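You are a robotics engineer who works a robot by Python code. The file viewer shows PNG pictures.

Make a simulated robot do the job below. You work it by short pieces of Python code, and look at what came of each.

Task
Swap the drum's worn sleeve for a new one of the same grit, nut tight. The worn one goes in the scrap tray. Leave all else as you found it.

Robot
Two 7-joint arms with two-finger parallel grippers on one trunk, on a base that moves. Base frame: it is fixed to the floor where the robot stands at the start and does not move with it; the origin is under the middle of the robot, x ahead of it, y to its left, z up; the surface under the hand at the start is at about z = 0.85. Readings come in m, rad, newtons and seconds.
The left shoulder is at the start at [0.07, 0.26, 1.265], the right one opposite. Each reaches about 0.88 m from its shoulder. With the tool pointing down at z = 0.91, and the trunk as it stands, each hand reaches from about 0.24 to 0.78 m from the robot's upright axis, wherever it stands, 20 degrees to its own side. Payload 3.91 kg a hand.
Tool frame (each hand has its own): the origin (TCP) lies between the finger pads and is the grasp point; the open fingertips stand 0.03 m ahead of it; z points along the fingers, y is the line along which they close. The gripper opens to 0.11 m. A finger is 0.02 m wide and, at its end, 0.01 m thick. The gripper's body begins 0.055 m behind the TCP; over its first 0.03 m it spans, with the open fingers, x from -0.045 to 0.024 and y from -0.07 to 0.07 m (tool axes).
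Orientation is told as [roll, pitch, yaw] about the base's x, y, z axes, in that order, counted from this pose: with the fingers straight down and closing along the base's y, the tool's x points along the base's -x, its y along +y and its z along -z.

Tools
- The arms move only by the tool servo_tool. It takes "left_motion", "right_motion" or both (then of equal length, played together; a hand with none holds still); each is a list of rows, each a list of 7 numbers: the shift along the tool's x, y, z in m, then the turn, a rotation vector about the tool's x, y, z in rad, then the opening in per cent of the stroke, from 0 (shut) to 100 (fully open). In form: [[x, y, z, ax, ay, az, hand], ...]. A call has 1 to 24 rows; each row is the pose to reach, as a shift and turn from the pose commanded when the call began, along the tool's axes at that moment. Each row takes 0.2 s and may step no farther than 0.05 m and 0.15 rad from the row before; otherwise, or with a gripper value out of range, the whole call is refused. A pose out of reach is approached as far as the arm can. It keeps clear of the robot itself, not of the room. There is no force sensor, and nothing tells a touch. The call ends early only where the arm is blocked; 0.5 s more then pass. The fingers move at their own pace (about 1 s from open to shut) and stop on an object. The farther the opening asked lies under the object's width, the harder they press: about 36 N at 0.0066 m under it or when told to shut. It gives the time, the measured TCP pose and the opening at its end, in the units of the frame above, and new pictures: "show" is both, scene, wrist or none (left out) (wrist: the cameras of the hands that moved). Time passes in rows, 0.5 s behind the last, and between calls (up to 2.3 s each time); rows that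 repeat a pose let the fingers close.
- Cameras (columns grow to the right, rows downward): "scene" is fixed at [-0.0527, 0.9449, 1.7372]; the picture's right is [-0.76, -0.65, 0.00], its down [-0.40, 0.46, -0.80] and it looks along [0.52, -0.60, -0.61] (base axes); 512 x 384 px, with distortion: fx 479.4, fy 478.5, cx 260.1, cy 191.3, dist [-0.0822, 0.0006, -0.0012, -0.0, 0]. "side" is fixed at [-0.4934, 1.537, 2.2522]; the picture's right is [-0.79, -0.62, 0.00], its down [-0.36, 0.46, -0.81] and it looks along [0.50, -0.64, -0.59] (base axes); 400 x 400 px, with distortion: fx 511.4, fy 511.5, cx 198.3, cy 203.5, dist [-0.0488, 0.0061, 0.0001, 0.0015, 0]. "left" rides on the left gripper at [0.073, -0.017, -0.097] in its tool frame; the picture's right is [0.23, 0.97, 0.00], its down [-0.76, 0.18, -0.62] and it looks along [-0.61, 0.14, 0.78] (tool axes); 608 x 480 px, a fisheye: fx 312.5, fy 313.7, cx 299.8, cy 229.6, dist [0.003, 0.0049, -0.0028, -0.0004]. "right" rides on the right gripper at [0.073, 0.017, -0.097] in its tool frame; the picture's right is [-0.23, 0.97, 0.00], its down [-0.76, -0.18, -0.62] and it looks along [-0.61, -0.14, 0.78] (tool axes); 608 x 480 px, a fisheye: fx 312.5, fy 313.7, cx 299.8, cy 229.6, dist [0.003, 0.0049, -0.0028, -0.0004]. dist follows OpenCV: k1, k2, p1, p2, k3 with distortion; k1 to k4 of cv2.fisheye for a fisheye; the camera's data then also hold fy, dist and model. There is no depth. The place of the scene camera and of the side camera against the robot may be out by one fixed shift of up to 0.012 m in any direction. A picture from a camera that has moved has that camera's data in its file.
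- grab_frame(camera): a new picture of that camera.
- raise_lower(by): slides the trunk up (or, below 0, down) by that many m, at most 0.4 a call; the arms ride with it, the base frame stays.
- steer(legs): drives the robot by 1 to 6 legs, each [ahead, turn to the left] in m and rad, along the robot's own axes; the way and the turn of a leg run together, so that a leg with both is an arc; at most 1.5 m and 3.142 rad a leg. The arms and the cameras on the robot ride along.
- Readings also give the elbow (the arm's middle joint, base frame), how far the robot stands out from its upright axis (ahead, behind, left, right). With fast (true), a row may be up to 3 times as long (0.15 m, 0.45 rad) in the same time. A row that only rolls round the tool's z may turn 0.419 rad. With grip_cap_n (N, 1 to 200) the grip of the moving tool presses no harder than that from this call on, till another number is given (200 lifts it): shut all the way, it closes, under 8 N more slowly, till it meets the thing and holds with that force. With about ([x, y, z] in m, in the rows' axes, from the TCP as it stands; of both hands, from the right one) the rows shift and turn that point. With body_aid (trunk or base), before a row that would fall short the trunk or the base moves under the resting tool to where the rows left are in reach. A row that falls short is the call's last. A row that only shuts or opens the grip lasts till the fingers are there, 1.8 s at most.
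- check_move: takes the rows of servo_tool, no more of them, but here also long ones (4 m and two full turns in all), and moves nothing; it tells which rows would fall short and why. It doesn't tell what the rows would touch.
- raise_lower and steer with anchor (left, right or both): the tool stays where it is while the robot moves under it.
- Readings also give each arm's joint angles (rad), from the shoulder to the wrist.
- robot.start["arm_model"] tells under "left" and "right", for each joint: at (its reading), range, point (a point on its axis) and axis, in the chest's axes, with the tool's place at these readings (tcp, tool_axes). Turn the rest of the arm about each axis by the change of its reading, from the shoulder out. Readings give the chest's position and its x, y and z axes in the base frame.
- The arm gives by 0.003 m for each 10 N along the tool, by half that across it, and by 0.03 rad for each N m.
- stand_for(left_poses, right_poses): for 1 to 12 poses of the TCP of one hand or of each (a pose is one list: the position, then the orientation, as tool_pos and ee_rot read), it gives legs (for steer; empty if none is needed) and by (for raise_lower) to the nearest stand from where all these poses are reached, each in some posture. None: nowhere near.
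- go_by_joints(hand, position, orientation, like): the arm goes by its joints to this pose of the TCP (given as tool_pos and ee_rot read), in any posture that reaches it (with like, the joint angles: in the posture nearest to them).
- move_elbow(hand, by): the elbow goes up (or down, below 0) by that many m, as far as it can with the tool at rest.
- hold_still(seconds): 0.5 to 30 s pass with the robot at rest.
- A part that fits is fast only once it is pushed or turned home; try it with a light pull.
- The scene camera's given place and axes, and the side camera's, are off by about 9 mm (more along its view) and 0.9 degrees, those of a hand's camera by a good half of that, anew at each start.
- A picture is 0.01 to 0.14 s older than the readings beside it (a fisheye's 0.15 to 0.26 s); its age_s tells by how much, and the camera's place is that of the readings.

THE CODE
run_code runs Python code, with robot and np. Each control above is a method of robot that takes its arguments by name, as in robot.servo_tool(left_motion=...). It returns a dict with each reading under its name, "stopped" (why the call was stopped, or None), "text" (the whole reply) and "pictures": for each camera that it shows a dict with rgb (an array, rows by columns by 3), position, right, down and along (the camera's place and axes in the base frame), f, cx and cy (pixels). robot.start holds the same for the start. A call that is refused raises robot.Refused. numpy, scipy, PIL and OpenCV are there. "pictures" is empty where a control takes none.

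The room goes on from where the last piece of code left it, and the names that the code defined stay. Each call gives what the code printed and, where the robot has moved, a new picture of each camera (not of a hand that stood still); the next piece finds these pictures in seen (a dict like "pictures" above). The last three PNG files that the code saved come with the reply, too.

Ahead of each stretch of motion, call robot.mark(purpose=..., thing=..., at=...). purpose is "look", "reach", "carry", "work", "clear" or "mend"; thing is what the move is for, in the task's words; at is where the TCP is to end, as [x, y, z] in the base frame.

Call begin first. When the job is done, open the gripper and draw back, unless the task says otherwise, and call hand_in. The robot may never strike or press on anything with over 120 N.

Request:
begin()

```text
The code runs in /workdir/runs/start0.
time: 0.0
left_tool_pos: [0.564, 0.2206, 1.1707]
left_ee_rot: [-0.003, -0.001, -0.001]
left_finger_gap: 0.1101
left_joint angles: [2.103, 0.412, -1.934, 1.532, -1.459, 0.489, 2.628]
left_elbow: [0.3851, 0.3872, 1.4373]
right_tool_pos: [0.5441, -0.273, 1.1245]
right_ee_rot: [0.002, -0.001, -0.001]
right_finger_gap: 0.1097
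right_joint angles: [2.018, 0.578, -1.895, 1.681, -1.459, 0.361, 2.634]
right_elbow: [0.3752, -0.4427, 1.4016]
trunk travel left (down, up): [-0.775, 0.165]
robot x, y, heading: [0.0002, 0.0012, -0.001]
stands out: [0.616, 0.284, 0.463, 0.519]
chest position: [0.0002, 0.0008, 1.2653]
chest axes: [[1.0, 0.0, -0.0002], [0.0, 1.0, 0.0], [0.0002, 0.0, 1.0]]
at 0 s; pictures: scene, right, left, side
```

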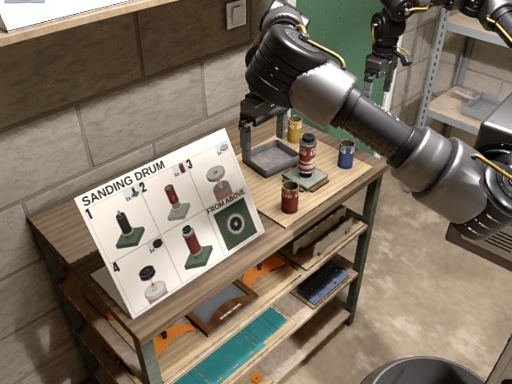

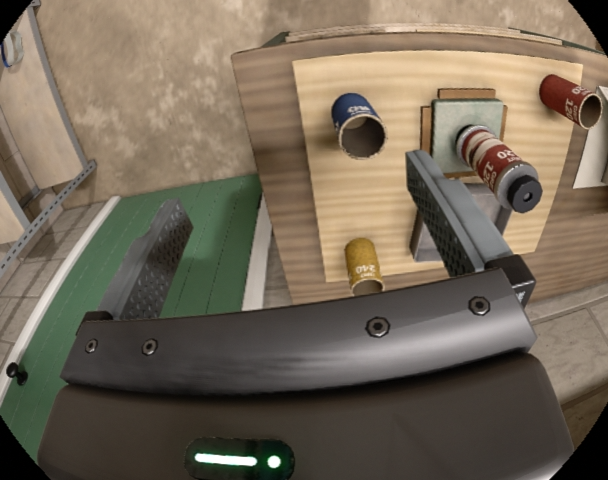

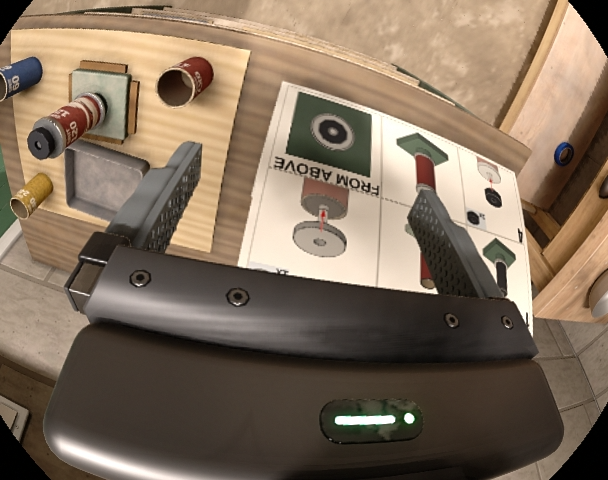

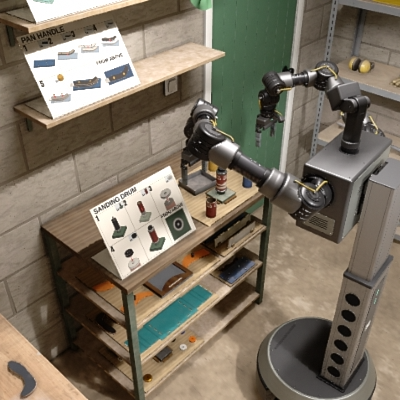

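```python
from PIL import Image
import cv2, json
print(robot.start.keys())
P=robot.start['pictures']
for k,v in P.items():
    print(k,{a:(b if a!='rgb' else b.shape) for a,b in v.items()})
def crop(p,x0,y0,x1,y1,s,name):
    im=Image.fromarray(p['rgb'] if isinstance(p,dict) else p).crop((x0,y0,x1,y1)).resize((int((x1-x0)*s),int((y1-y0)*s)),Image.BICUBIC); im.save(name)
crop(P['scene'],60,120,280,330,5,'a.png')
crop(P['scene'],230,90,390,240,7,'b.png')
crop(P['left'],230,70,540,300,4,'c.png')
print(robot.start['arm_model'])
```

```text
dict_keys(['stopped', 'text', 'time', 'left_tool_pos', 'left_ee_rot', 'left_finger_gap', 'left_joint angles', 'left_elbow', 'right_tool_pos', 'right_ee_rot', 'right_finger_gap', 'right_joint angles', 'right_elbow', 'trunk travel left (down, up)', 'robot x, y, heading', 'stands out', 'chest position', 'chest axes', 'pictures', 'arm_model'])
scene {'position': array([-0.0527,  0.9449,  1.7372]), 'right': array([-0.7575, -0.6528,  0.    ]), 'down': array([-0.3951,  0.4585, -0.796 ]), 'along': array([ 0.5196, -0.603 , -0.6053]), 'f': 479.4, 'cx': 260.1, 'cy': 191.3, 'fy': 478.5, 'dist': array([-0.0822,  0.0006, -0.0012, -0.    ,  0.    ]), 'model': 'radial', 'age_s': 0.036, 'rgb': (384, 512, 3)}
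right {'position': array([ 0.4706, -0.2551,  1.2231]), 'right': array([ 0.2276,  0.9738, -0.0017]), 'down': array([ 0.7619, -0.1769,  0.6231]), 'along': array([ 0.6064, -0.1431, -0.7822]), 'f': 312.5, 'cx': 299.8, 'cy': 229.6, 'fy': 313.7, 'dist': array([ 0.003 ,  0.0049, -0.0028, -0.0004]), 'model': 'fisheye', 'age_s': 0.239, 'rgb': (480, 608, 3)}
left {'position': array([0.4911, 0.2044, 1.2673]), 'right': array([-2.278e-01,  9.737e-01, -4.000e-04]), 'down': array([0.7618, 0.1784, 0.6227]), 'along': array([ 0.6064,  0.1415, -0.7824]), 'f': 312.5, 'cx': 299.8, 'cy': 229.6, 'fy': 313.7, 'dist': array([ 0.003 ,  0.0049, -0.0028, -0.0004]), 'model': 'fisheye', 'age_s': 0.2, 'rgb': (480, 608, 3)}
side {'position': array([-0.4934,  1.537 ,  2.2522]), 'right': array([-0.7869, -0.617 ,  0.    ]), 'down': array([-0.3621,  0.4618, -0.8097]), 'along': array([ 0.4996, -0.6372, -0.5868]), 'f': 511.4, 'cx': 198.3, 'cy': 203.5, 'fy': 511.5, 'dist': array([-0.0488,  0.0061,  0.0001,  0.0015,  0.    ]), 'model': 'radial', 'age_s': 0.05, 'rgb': (400, 400, 3)}
{'left': {'at': [2.1026, 0.41172, -1.93313, 1.53205, -1.45997, 0.48817, 2.62916], 'range': [[-1.15192, 2.96706], [-0.40143, 2.56563], [-2.56563, 2.56563], [0.03491, 2.51327], [-1.46608, 1.46608], [-2.00713, 2.00713], [-3.00197, 3.00197]], 'point': [[0.0697, 0.1878, 0.0001], [0.0697, 0.2602, 0.0001], [0.1594, 0.3056, 0.0529], [0.3842, 0.385, 0.1724], [0.5316, 0.2033, 0.1643], [0.5633, 0.2212, 0.0958], [0.5633, 0.2212, 0.0408]], 'axis': [[0.0, -1.0, 0.0], [-0.5073, 0.0, 0.8618], [-0.7898, -0.4002, -0.4649], [0.3521, 0.3248, -0.8778], [-0.7697, -0.433, -0.469], [-0.4902, 0.8716, -0.0002], [-0.0002, 0.0001, 1.0]], 'slides': [False, False, False, False, False, False, False], 'tcp': [0.5633, 0.2211, -0.0942], 'tool_axes': [[-1.0, 0.0001,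 -0.0002], [0.0001, 1.0, -0.0001], [0.0002, -0.0001, -1.0]]}, 'right': {'at': [2.01778, 0.57718, -1.89578, 1.68058, -1.45997, 0.36111, 2.63335], 'range': [[-1.15192, 2.96706], [-0.40143, 2.56563], [-2.56563, 2.56563], [0.03491, 2.51327], [-1.46608, 1.46608], [-2.00713, 2.00713], [-3.00197, 3.00197]], 'point': [[0.0697, -0.1877, 0.0001], [0.0697, -0.2601, 0.0001], [0.1555, -0.3221, 0.0412], [0.3744, -0.442, 0.1352], [0.5199, -0.2591, 0.1222], [0.5439, -0.2724, 0.0496], [0.5439, -0.2724, -0.0054]], 'axis': [[0.0, -1.0, 0.0], [0.4325, 0.0, -0.9017], [0.7556, -0.5457, 0.3624], [-0.2527, 0.2676, 0.9298], [0.8172, -0.4555, 0.3532], [0.4869, 0.8735, 0.0], [-0.0001, 0.0, -1.0]], 'slides': [False, False, False, False, False, False, False], 'tcp': [0.5438, -0.2724, -0.1404], 'tool_axes': [[-1.0, 0.0003, 0.0001], [0.0003, 1.0, 0.0], [-0.0001, 0.0, -1.0]]}}
at 0 s; pictures: a.png, b.png, c.png
```

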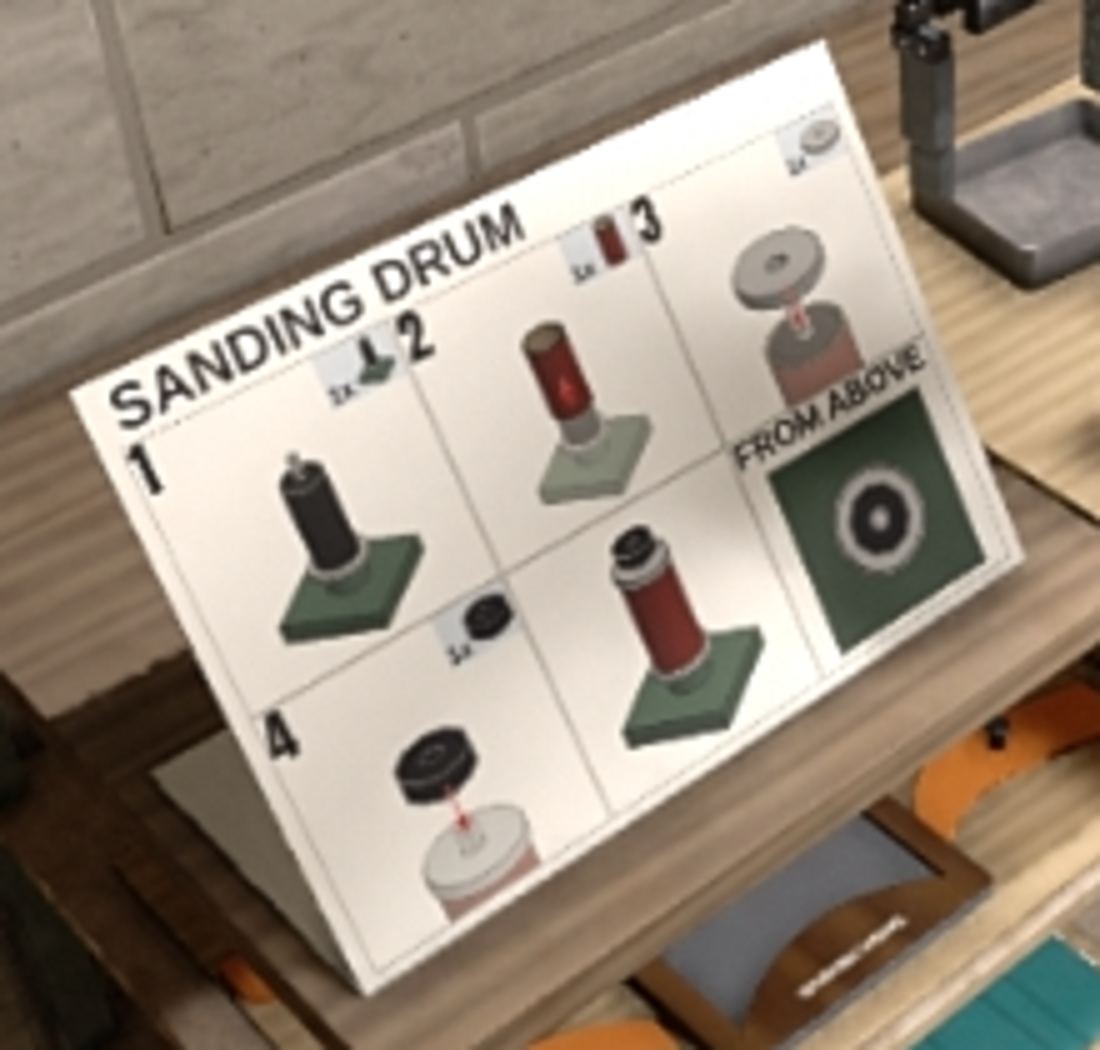

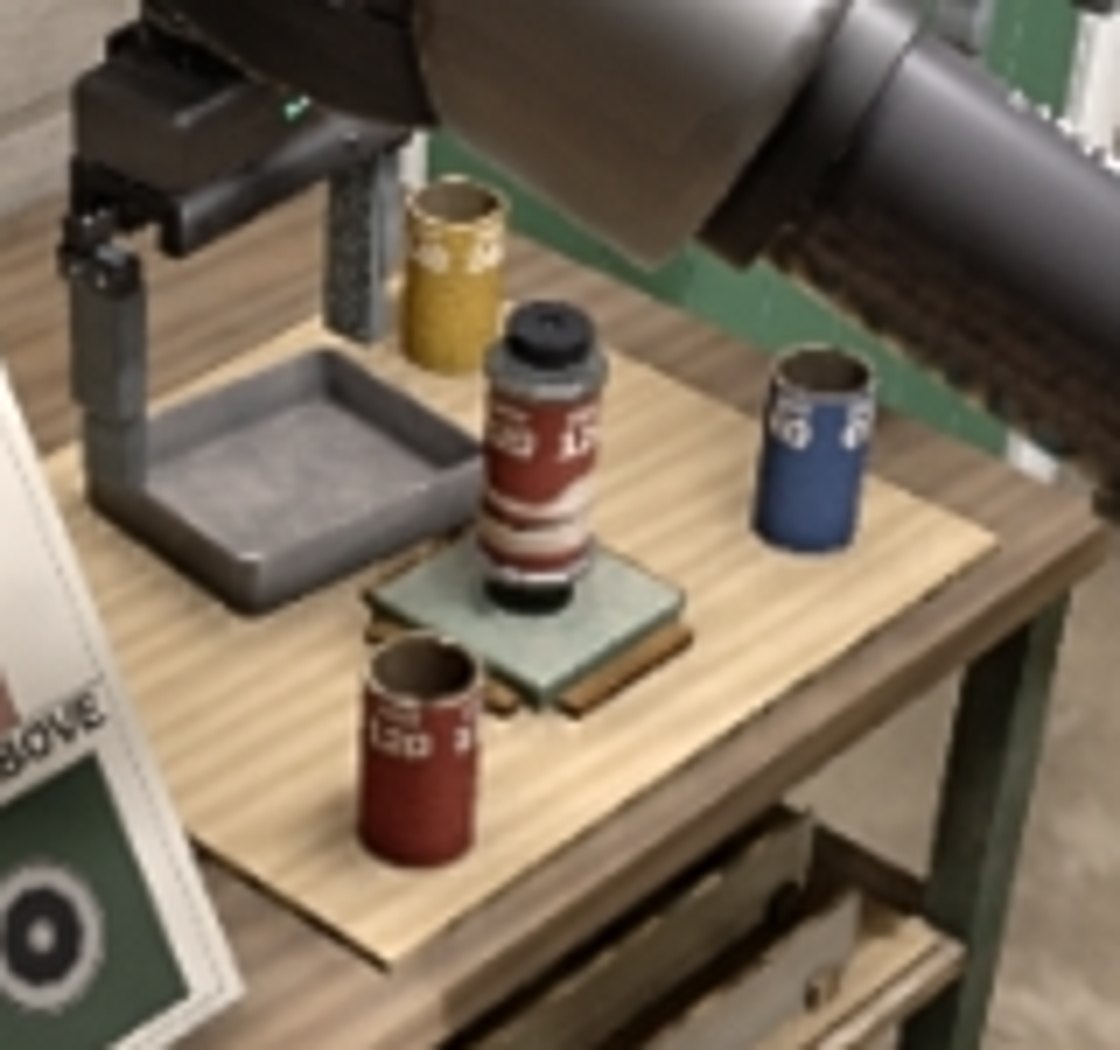

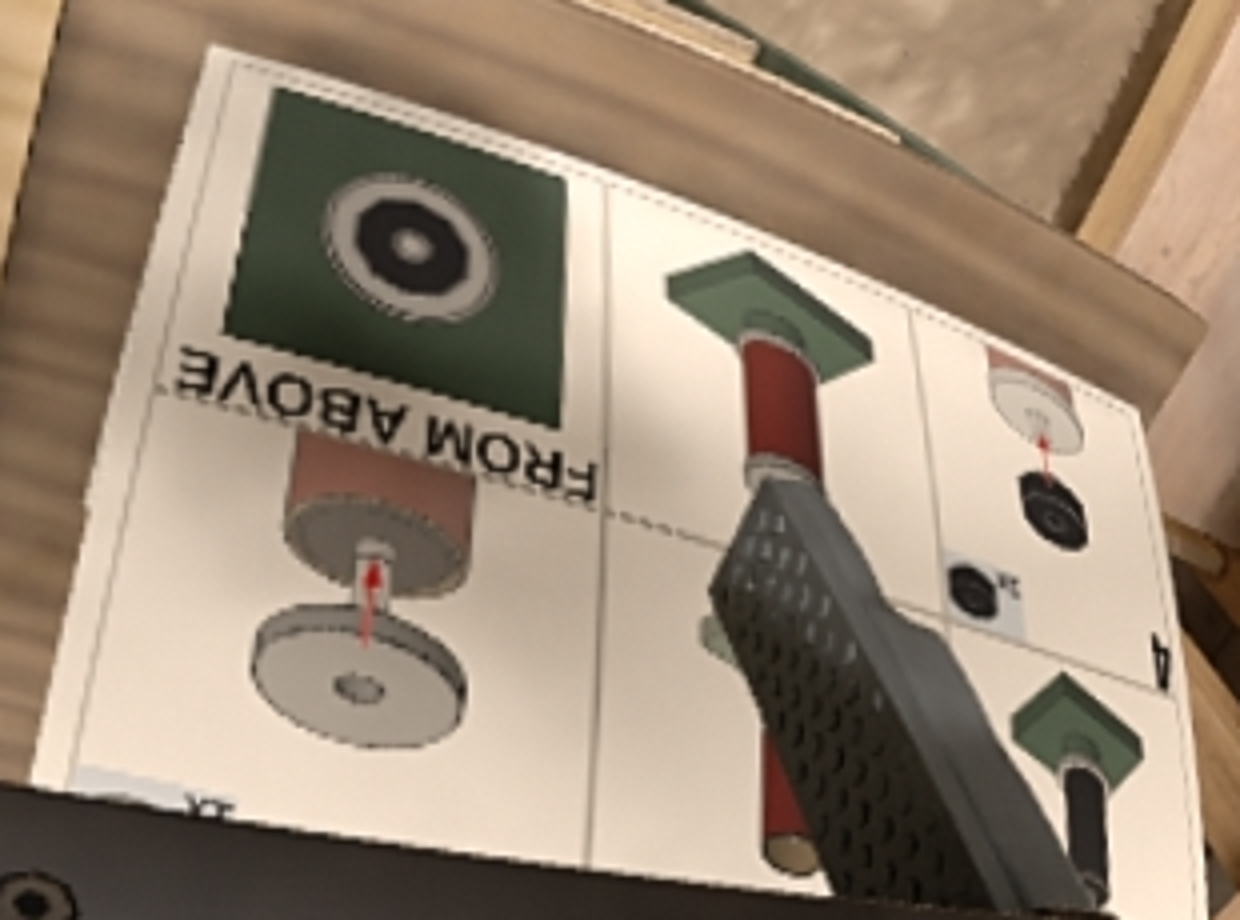

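```python
crop(P['right'],290,40,608,310,4,'a.png')
crop(P['left'],0,10,260,270,4.5,'b.png')
crop(P['side'],160,130,290,240,8,'c.png')
```

```text
at 0 s; pictures: a.png, b.png, c.png
```

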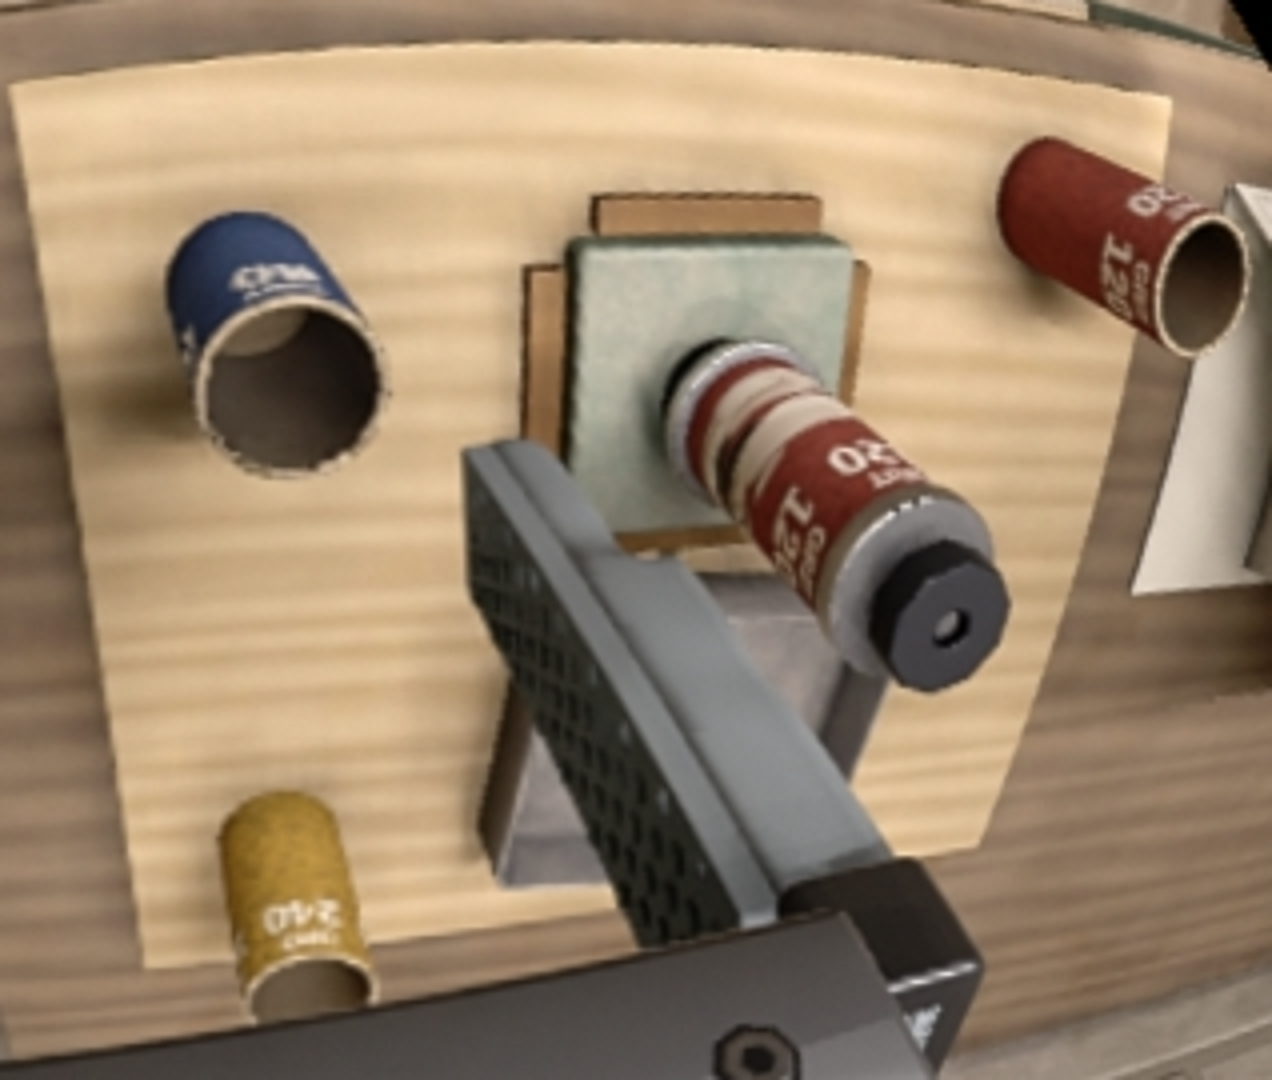

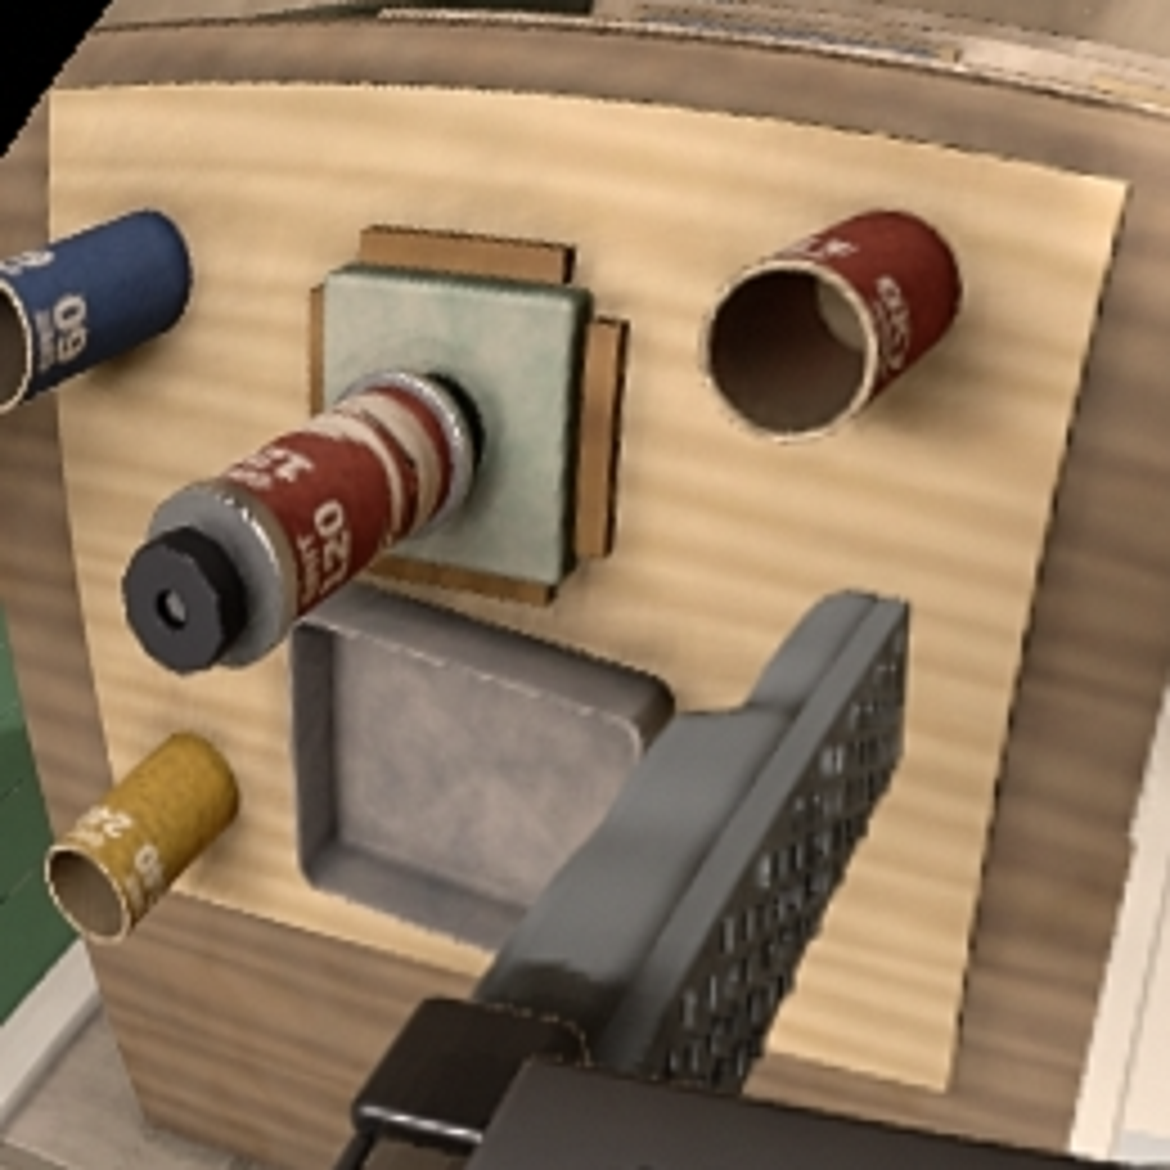

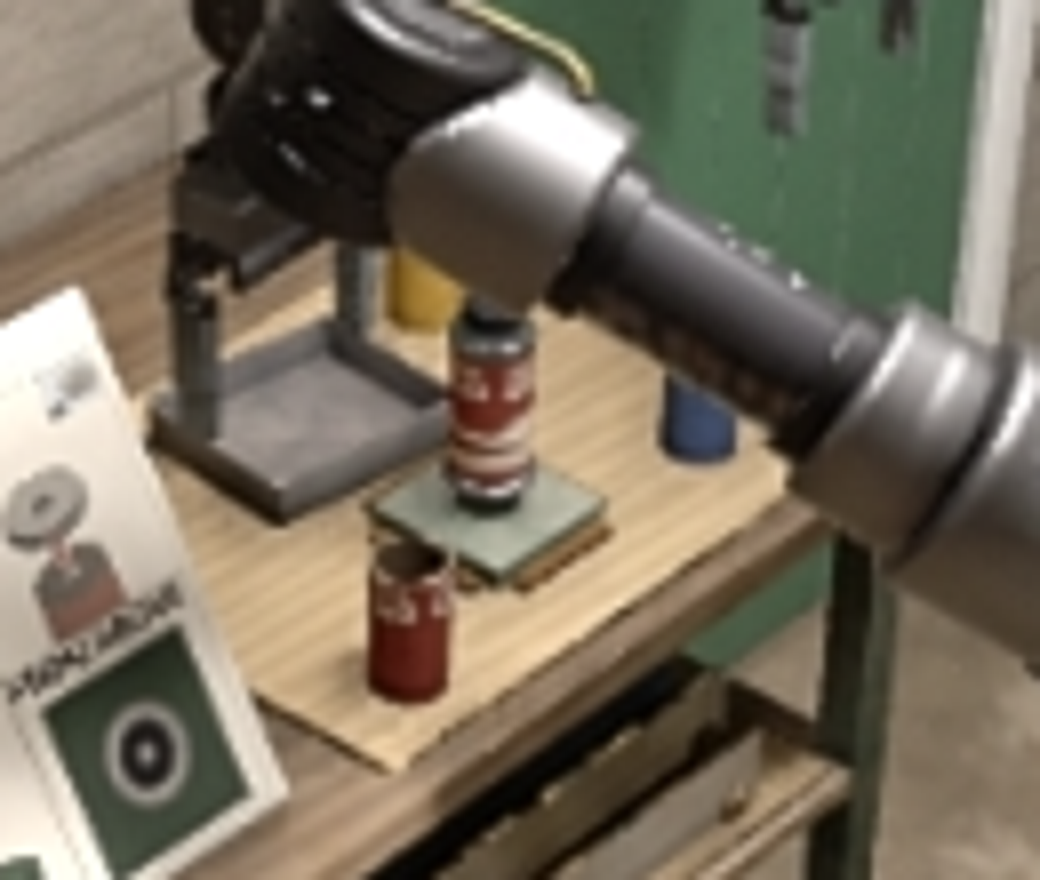

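```python
from scipy.spatial.transform import Rotation as Rot
from scipy.optimize import least_squares
np.set_printoptions(precision=4,suppress=True)
def Rcam(p):
    R=np.array([p['right'],p['down'],p['along']]).T
    u,s,vt=np.linalg.svd(R); return u@vt
def proj_c(p,Xc):
    Xc=np.atleast_2d(Xc); d=p['dist']
    if p['model']=='fisheye':
        r=np.hypot(Xc[:,0],Xc[:,1]); th=np.arctan2(r,Xc[:,2])
        td=th*(1+d[0]*th**2+d[1]*th**4+d[2]*th**6+d[3]*th**8)
        k=td/np.maximum(r,1e-12); x=Xc[:,0]*k;y=Xc[:,1]*k
    else:
        a=Xc[:,0]/Xc[:,2];b=Xc[:,1]/Xc[:,2];r2=a*a+b*b
        k=1+d[0]*r2+d[1]*r2**2+d[4]*r2**3
        x=a*k+2*d[2]*a*b+d[3]*(r2+2*a*a);y=b*k+d[2]*(r2+2*b*b)+2*d[3]*a*b
    return np.c_[p['f']*x+p['cx'],p['fy']*y+p['cy']]
def proj(p,X):
    return proj_c(p,(np.atleast_2d(X)-p['position'])@Rcam(p))
def ray_c(p,uv):
    K=np.array([[p['f'],0,p['cx']],[0,p['fy'],p['cy']],[0,0,1]])
    if p['model']=='fisheye':
        x=(uv[0]-p['cx'])/p['f'];y=(uv[1]-p['cy'])/p['fy'];td=np.hypot(x,y);th=td;d=p['dist']
        for i in range(20): th=td/(1+d[0]*th**2+d[1]*th**4+d[2]*th**6+d[3]*th**8)
        return np.array([x/td*np.sin(th),y/td*np.sin(th),np.cos(th)])
    q=cv2.undistortPoints(np.array([[uv]],float),K,np.array(p['dist']))[0,0]
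    v=np.array([q[0],q[1],1]);return v/np.linalg.norm(v)
def ray(p,uv): return Rcam(p)@ray_c(p,uv)
def onz(p,uv,z):
    d=ray(p,uv);return p['position']+d*(z-p['position'][2])/d[2]
def tri(obs):
    A=np.zeros((3,3));b=np.zeros(3)
    for p,uv in obs:
        d=ray(p,uv);M=np.eye(3)-np.outer(d,d);A+=M;b+=M@p['position']
    X=np.linalg.solve(A,b)
    return X,[np.round(proj(p,X)[0]-uv,1) for p,uv in obs]
def un(x0,y0,s): return lambda X,Y:np.array([x0+(X+.5)/s-.5,y0+(Y+.5)/s-.5])
r=un(290,40,4);l=un(0,10,4.5);s=un(230,90,7);sd=un(160,130,8)
OBS={
'nut':{'right':r(950,626),'left':l(172,605),'scene':s(551,322)},
'red':{'right':r(1202,283),'left':l(790,350),'scene':s(423,667),'side':sd(412,563)},
'blue':{'right':r(290,387),'scene':s(823,370)},
'yel':{'right':r(310,995),'left':l(90,892),'scene':s(457,201)},
'b_nr':{'right':r(10,87),'left':l(50,90),'scene':s(997,541)},
'b_nl':{'right':r(1172,98),'left':l(1132,185),'scene':s(388,964),'side':sd(393,770)},
'b_fl':{'right':r(978,846),'left':l(947,1090)},
'b_fr':{'right':r(145,967),'scene':s(318,318)},
'p_nr':{'right':r(572,243),'left':l(330,275),'scene':s(683,597),'side':sd(606,503)},
'p_nl':{'right':r(850,243),'left':l(588,295),'scene':s(545,690),'side':sd(500,570)},
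'p_fl':{'left':l(560,583),'scene':s(370,595),'side':sd(370,503)},
}
for k,o in OBS.items():
    print(k,*tri([(P[c],uv) for c,uv in o.items()]))
    if 'left' in o and 'right' in o: print('    LR',*tri([(P[c],o[c]) for c in ('left','right')]))
```

```text
nut [ 0.642  -0.071   1.0094] [array([ 0.2, -3.2]), array([-5.8,  1.3]), array([-1.8,  1.3])]
    LR [ 0.6458 -0.0674  1.0046] [array([-0.8,  2.6]), array([-0.2, -3.2])]
red [0.5854 0.0785 0.946 ] [array([ 3.1, -1.7]), array([-9.8,  0.9]), array([-0.3, -0.6]), array([-1.1,  2.1])]
    LR [0.5892 0.0853 0.9346] [array([-0.6,  2.4]), array([-0. , -2.2])]
blue [ 0.5894 -0.2224  0.9424] [array([-0.5, -1.2]), array([-0.3, -0.2])]
yel [ 0.8163 -0.2378  0.9356] [array([ 0.3, -1.4]), array([-4.2,  0.4]), array([-1.8,  1.3])]
    LR [ 0.8244 -0.2378  0.9277] [array([-0.5,  1.5]), array([-0.1, -1.9])]
b_nr [ 0.5183 -0.2766  0.8484] [array([-0.5, -0.3]), array([-1.7, -0.6]), array([-1.1,  0.7])]
    LR [ 0.5197 -0.2763  0.8443] [array([ 0. , -0.2]), array([0.1, 0.4])]
b_nl [0.5453 0.1464 0.8625] [array([ 2.6, -1.9]), array([-6.7,  0.1]), array([-0.2, -2.1]), array([-1. ,  2.3])]
    LR [0.5482 0.153  0.8509] [array([-0.6,  2.1]), array([ 0. , -1.8])]
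b_fl [0.9165 0.1266 0.8461] [array([-0.2, -3. ]), array([-0.9,  3.1])]
    LR [0.9165 0.1266 0.8461] [array([-0.9,  3.1]), array([-0.2, -3. ])]
b_fr [ 0.9551 -0.3133  0.7868] [array([0. , 0.1]), array([0., 0.])]
p_nr [ 0.5893 -0.1194  0.8732] [array([2. , 0.8]), array([-7.5, -0.4]), array([-0.5, -0.7]), array([-0.9,  2.5])]
    LR [ 0.5933 -0.1162  0.8581] [array([ 0. , -0.2]), array([0. , 0.2])]
p_nl [ 0.5938 -0.0188  0.877 ] [array([ 3.4, -1.3]), array([-10.5,   0.7]), array([-0.9, -1. ]), array([-1.,  3.])]
    LR [ 0.5992 -0.0123  0.8588] [array([-0.4,  1.7]), array([-0.1, -1.9])]
p_fl [0.6673 0.0061 0.9129] [array([-0.8, -2.2]), array([ 0.1, -2.8]), array([-0.7,  1.7])]
at 0 s; pictures: none, as the robot has not moved
```

```python
R0=np.array([[-1,0,0],[0,1,0],[0,0,-1.]])
def Rtool(rpy): return Rot.from_euler('xyz',rpy).as_matrix()@R0
def pose(res,h): return np.array(res[h+'_tool_pos']),Rtool(res[h+'_ee_rot'])
S=robot.start
from PIL import ImageDraw
def overlay(p,pts2d,x0,y0,x1,y1,s,name,col=(0,255,0),rad=2):
    im=Image.fromarray(p['rgb']).crop((x0,y0,x1,y1)).resize((int((x1-x0)*s),int((y1-y0)*s)),Image.BICUBIC)
    d=ImageDraw.Draw(im)
    for u,v in pts2d:
        X=(u+.5-x0)*s-.5;Y=(v+.5-y0)*s-.5
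        d.ellipse((X-rad,Y-rad,X+rad,Y+rad),fill=col)
    im.save(name); return im
for h,n in (('right','a.png'),('left','b.png')):
    t,R=pose(S,h)
    print(h,R.T@(P[h]['position']-t),R.T@Rcam(P[h]))
    pts=[[x,y,z] for x in(-.01,.01) for y in (-.055,.055,-.065,.065) for z in (0.03,)]+[[x,y,z] for x in(-.01,.01) for y in (-.055,.055) for z in (0.0,-0.03)]
    overlay(P[h],proj(P[h],t+np.array(pts)@R.T),60,120,560,360,3.2,n)
for k in ['tray']:
    for uv in [l(300,622),l(640,715),l(315,880)]: print(onz(P['left'],uv,0.875))
    for uv in [s(330,350),s(250,558),s(490,450)]: print(onz(P['scene'],uv,0.875))
# table front edge
for uv in [(231,54),(400,35),(560,42)]: print('edge',onz(P['right'],uv,0.848))
for uv in [(20,17),(280,38),(530,150)]: print('edgeL',onz(P['left'],uv,0.848))
c1=un(60,120,5);c2=un(230,70,4)
print('card bottom right',tri([(P['scene'],c1(1024,556)),(P['left'],c2(212,47))]))
print('card top right',tri([(P['scene'],c1(823,40)),(P['side'],sd(78,288))]))
print(robot.stand_for(left_poses=[[0.79,-0.04,0.93,0,0,0],[0.644,-0.069,0.97,0,0,0],[0.644,-0.069,1.1,0,0,0],[0.589,0.085,0.92,0,0,0]],right_poses=[[0.644,-0.069,1.0,0,0,0]]))
```

```text
right [ 0.0734  0.018  -0.0986] [[-0.2266 -0.7627 -0.6058]
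 [ 0.974  -0.1749 -0.1441]
 [ 0.0039 -0.6227  0.7825]]
left [ 0.0728 -0.0166 -0.0966] [[ 0.2287 -0.7623 -0.6055]
 [ 0.9735  0.1773  0.1445]
 [-0.0028 -0.6225  0.7826]]
[ 0.7174 -0.1304  0.875 ]
[0.7348 0.0148 0.875 ]
[ 0.8359 -0.1487  0.875 ]
[ 0.8376 -0.1765  0.875 ]
[ 0.7503 -0.0121  0.875 ]
[ 0.7225 -0.1551  0.875 ]
edge [ 0.4909 -0.3424  0.848 ]
edge [ 0.509 -0.146  0.848]
edge [0.5206 0.1028 0.848 ]
edgeL [ 0.5007 -0.2472  0.848 ]
edgeL [0.5221 0.1858 0.848 ]
edgeL [0.5555 0.6268 0.848 ]
card bottom right (array([0.5747, 0.2009, 0.8622]), [array([-0.5, -0.1]), array([-0.3, -1. ])])
card top right (array([0.7417, 0.1644, 1.11  ]), [array([ 0.9, -1.6]), array([-0.6,  1. ])])
{'stopped': None, 'text': 'legs: [[0.225, 0.0]]\nby: -0.2', 'legs': [[0.225, 0.0]], 'by': -0.2, 'pictures': {}}
at 0 s; pictures: scene, side, a.png, b.png
```

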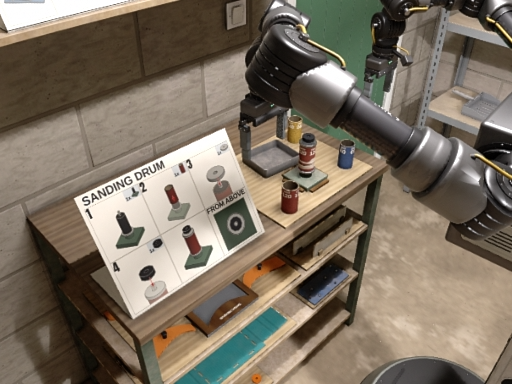

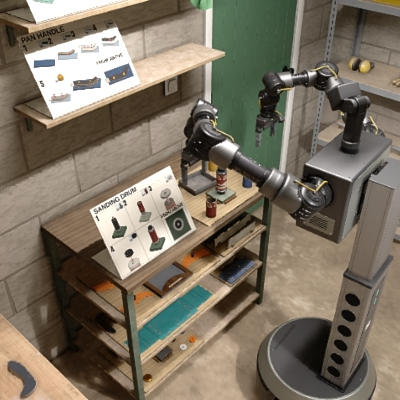

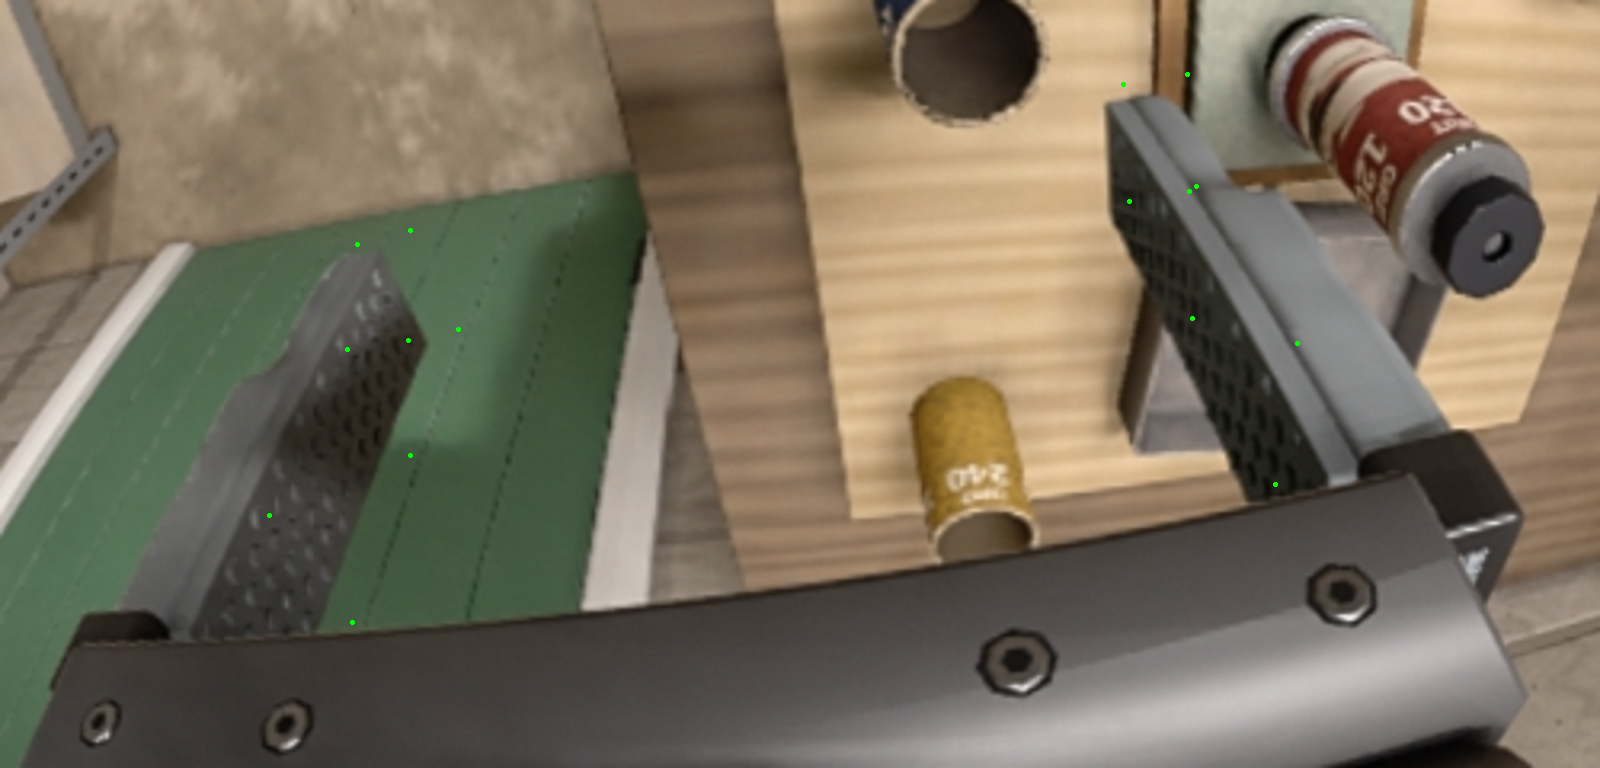

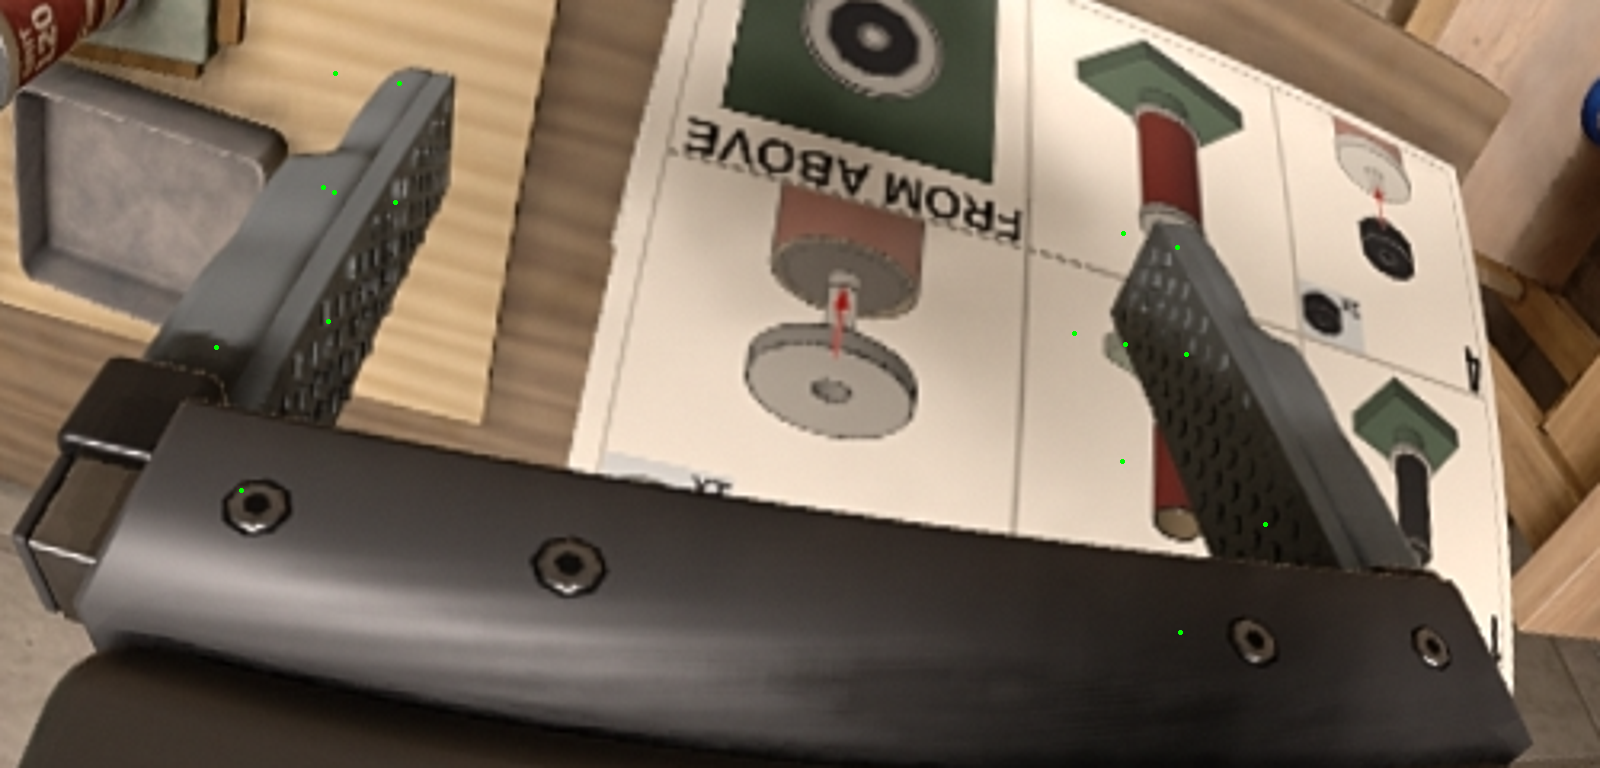

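```python
AM=robot.start['arm_model']
def fk(h,q,full=False):
    m=AM[h];R=np.eye(3);t=np.zeros(3);pts=[]
    for i in range(7):
        a=np.array(m['axis'][i]);a=a/np.linalg.norm(a);p=np.array(m['point'][i])
        pts.append(R@p+t)
        Ri=Rot.from_rotvec(a*(q[i]-m['at'][i])).as_matrix()
        t=t+R@(p-Ri@p);R=R@Ri
    Rt=R@np.array(m['tool_axes']).T
    return (R@np.array(m['tcp'])+t,Rt,np.array(pts)) if full else (R@np.array(m['tcp'])+t,Rt)
def ik(h,pos,Rt,q0,w=0.003):
    lo,hi=np.array(AM[h]['range']).T
    def f(q):
        p,R=fk(h,q);return np.r_[p-pos,0.2*Rot.from_matrix(R@Rt.T).as_rotvec(),w*(q-q0)]
    o=least_squares(f,np.clip(q0,lo+1e-3,hi-1e-3),bounds=(lo,hi))
    return o.x,np.linalg.norm(o.fun[:6])
for fw,dz in [(0.15,0),(0.15,-0.08),(0.15,-0.15),(0.18,-0.08)]:
  print('fw',fw,'dz',dz)
  for h in ('left','right'):
    for nm,p in [('nut',[0.645,-0.068,1.025]),('high',[0.645,-0.068,1.11]),('tray',[0.775,-0.06,0.94]),('trayhi',[0.775,-0.06,1.08]),('red',[0.589,0.085,0.935]),('wash',[0.70,0.07,0.885])]:
        q,e=ik(h,np.array(p)-[fw,0,1.265+dz],R0,np.array(AM[h]['at']))
        print('  ',h,nm,np.round(q,2),round(e,4),np.round(fk(h,q,True)[2][3]+[fw,0,1.265+dz],2))
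# wall shelf
for uv in [(0,40),(60,25),(160,0)]:
    for z in (1.35,1.45): print(uv,z,onz(P['scene'],uv,z))
for uv in [(225,53),(60,122),(140,87)]:
    for z in (1.35,1.45): print('side',uv,z,onz(P['side'],uv,z))
for uv in [(258,370),(310,318),(376,370),(310,398)]: print('base',onz(P['side'],uv,0.2))
```

```text
fw 0.15 dz 0
   left nut [ 1.71 -0.2  -1.7   1.26 -1.47  0.2   3.  ] 0.0093 [0.58 0.15 1.31]
   left high [ 1.92 -0.21 -1.73  1.26 -1.47  0.42  3.  ] 0.0099 [0.56 0.15 1.39]
   left tray [ 1.67 -0.4  -2.46  0.73 -0.87  0.7   2.94] 0.0097 [0.56 0.09 1.28]
   left trayhi [ 1.97 -0.4  -2.47  0.83 -0.86  0.94  3.  ] 0.0058 [0.54 0.09 1.37]
   left red [ 1.44  0.27 -1.63  1.8  -1.47 -0.08  3.  ] 0.0294 [0.59 0.33 1.21]
   left wash [ 1.56  0.07 -2.01  1.35 -1.14  0.08  2.86] 0.0 [0.6  0.26 1.25]
   right nut [ 1.7   0.18 -1.68  1.66 -1.47  0.15  3.  ] 0.014 [ 0.59 -0.3   1.31]
   right high [ 1.91  0.17 -1.71  1.65 -1.47  0.37  3.  ] 0.0149 [ 0.58 -0.29  1.39]
   right tray [ 1.64 -0.07 -2.08  0.94 -1.18  0.35  2.63] 0.0001 [ 0.6  -0.21  1.27]
   right trayhi [ 1.88 -0.06 -2.03  0.99 -1.34  0.52  2.61] 0.0001 [ 0.58 -0.21  1.37]
   right red [ 1.46 -0.24 -1.67  1.27 -1.47 -0.02  3.  ] 0.0253 [ 0.58 -0.14  1.22]
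   right wash [ 1.52 -0.33 -2.06  0.88 -1.16  0.25  2.84] 0.0001 [ 0.57 -0.11  1.23]
fw 0.15 dz -0.08
   left nut [ 1.91 -0.21 -1.73  1.26 -1.47  0.41  3.  ] 0.0101 [0.56 0.15 1.3 ]
   left high [ 2.11 -0.22 -1.76  1.24 -1.47  0.6   3.  ] 0.0017 [0.53 0.15 1.37]
   left tray [ 1.85 -0.4  -2.46  0.8  -0.87  0.83  2.98] 0.0059 [0.55 0.09 1.25]
   left trayhi [ 2.11 -0.4  -2.5   0.82 -0.85  1.1   3.  ] 0.0093 [0.53 0.1  1.34]
   left red [ 1.65  0.27 -1.64  1.83 -1.47  0.16  3.  ] 0.0414 [0.59 0.33 1.21]
   left wash [ 1.7   0.1  -1.94  1.45 -1.23  0.17  2.92] 0.0 [0.6  0.27 1.22]
   right nut [ 1.9   0.17 -1.71  1.66 -1.47  0.36  3.  ] 0.0151 [ 0.58 -0.29  1.3 ]
   right high [ 2.11  0.15 -1.74  1.62 -1.47  0.54  3.  ] 0.0068 [ 0.55 -0.29  1.37]
   right tray [ 1.78 -0.05 -2.03  1.   -1.28  0.42  2.64] 0.0001 [ 0.59 -0.21  1.25]
   right trayhi [ 2.04 -0.12 -2.13  0.92 -1.38  0.74  2.54] 0.0002 [ 0.56 -0.19  1.34]
   right red [ 1.69 -0.26 -1.7   1.29 -1.47  0.25  3.  ] 0.0367 [ 0.58 -0.13  1.22]
   right wash [ 1.67 -0.29 -1.96  1.01 -1.26  0.3   2.89] 0.0001 [ 0.57 -0.13  1.21]
fw 0.15 dz -0.15
   left nut [ 2.08 -0.22 -1.75  1.24 -1.47  0.57  3.  ] 0.0038 [0.54 0.15 1.29]
   left high [ 2.29 -0.27 -1.87  1.11 -1.47  0.84  2.89] 0.0001 [0.49 0.13 1.34]
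   left tray [ 1.98 -0.4  -2.47  0.83 -0.86  0.96  3.  ] 0.006 [0.54 0.09 1.23]
   left trayhi [ 2.22 -0.4  -2.54  0.78 -0.81  1.24  3.  ] 0.0158 [0.51 0.1  1.3 ]
   left red [ 1.84  0.25 -1.67  1.83 -1.47  0.36  3.  ] 0.0445 [0.58 0.32 1.21]
   left wash [ 1.83  0.12 -1.89  1.49 -1.3   0.28  2.94] 0.0 [0.59 0.28 1.2 ]
   right nut [ 2.07  0.15 -1.74  1.63 -1.47  0.51  3.  ] 0.0089 [ 0.55 -0.29  1.29]
   right high [ 2.28  0.12 -1.8   1.54 -1.47  0.71  2.94] 0.0 [ 0.51 -0.28  1.36]
   right tray [ 1.9  -0.07 -2.03  0.99 -1.35  0.54  2.61] 0.0001 [ 0.58 -0.21  1.22]
   right trayhi [ 2.21 -0.21 -2.43  0.89 -1.2   1.1   2.59] 0.0003 [ 0.53 -0.16  1.32]
   right red [ 1.88 -0.28 -1.73  1.28 -1.47  0.46  3.  ] 0.0385 [ 0.56 -0.13  1.22]
   right wash [ 1.8  -0.27 -1.91  1.05 -1.33  0.39  2.9 ] 0.0001 [ 0.57 -0.13  1.19]
fw 0.18 dz -0.08
   left nut [ 1.92 -0.22 -1.73  1.3  -1.47  0.46  3.  ] 0.0264 [0.59 0.15 1.31]
   left high [ 2.14 -0.23 -1.76  1.28 -1.47  0.66  3.  ] 0.0172 [0.56 0.14 1.37]
   left tray [ 1.79 -0.36 -2.15  0.8  -1.22  0.6   2.78] 0.0002 [0.59 0.1  1.24]
   left trayhi [ 2.11 -0.4  -2.35  0.84 -1.1   1.01  2.86] 0.0005 [0.55 0.09 1.34]
   left red [ 1.62  0.29 -1.61  1.9  -1.47  0.17  3.  ] 0.0571 [0.62 0.34 1.2 ]
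   left wash [ 1.65  0.15 -1.84  1.58 -1.32  0.08  3.  ] 0.0001 [0.63 0.29 1.21]
   right nut [ 1.9   0.18 -1.69  1.72 -1.47  0.39  3.  ] 0.0313 [ 0.61 -0.3   1.3 ]
   right high [ 2.12  0.16 -1.73  1.68 -1.47  0.59  3.  ] 0.0226 [ 0.57 -0.29  1.38]
   right tray [ 1.78  0.02 -1.93  1.2  -1.31  0.32  2.75] 0.0001 [ 0.62 -0.24  1.25]
   right trayhi [ 2.03 -0.02 -1.93  1.12 -1.45  0.57  2.65] 0.0001 [ 0.59 -0.22  1.34]
   right red [ 1.68 -0.27 -1.7   1.33 -1.47  0.28  3.  ] 0.0528 [ 0.6  -0.13  1.22]
   right wash [ 1.66 -0.24 -1.89  1.18 -1.29  0.21  3.  ] 0.0001 [ 0.61 -0.14  1.21]
(0, 40) 1.35 [1.1521 0.5117 1.35  ]
(0, 40) 1.45 [0.8409 0.6236 1.45  ]
(60, 25) 1.35 [1.1311 0.3594 1.35  ]
(60, 25) 1.45 [0.8254 0.5106 1.45  ]
(160, 0) 1.35 [1.1019 0.0515 1.35  ]
(160, 0) 1.45 [0.8037 0.2822 1.45  ]
side (225, 53) 1.35 [ 0.9744 -0.5551  1.35  ]
side (225, 53) 1.45 [ 0.8117 -0.3232  1.45  ]
side (60, 122) 1.35 [1.03   0.4646 1.35  ]
side (60, 122) 1.45 [0.8611 0.5835 1.45  ]
side (140, 87) 1.35 [1.0168 0.0276 1.35  ]
side (140, 87) 1.45 [0.8494 0.1949 1.45  ]
base [0.2026 0.1917 0.2   ]
base [ 0.1626 -0.2478  0.2   ]
base [-0.2415 -0.1512  0.2   ]
base [-0.0644  0.1744  0.2   ]
at 0 s; pictures: none, as the robot has not moved
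```

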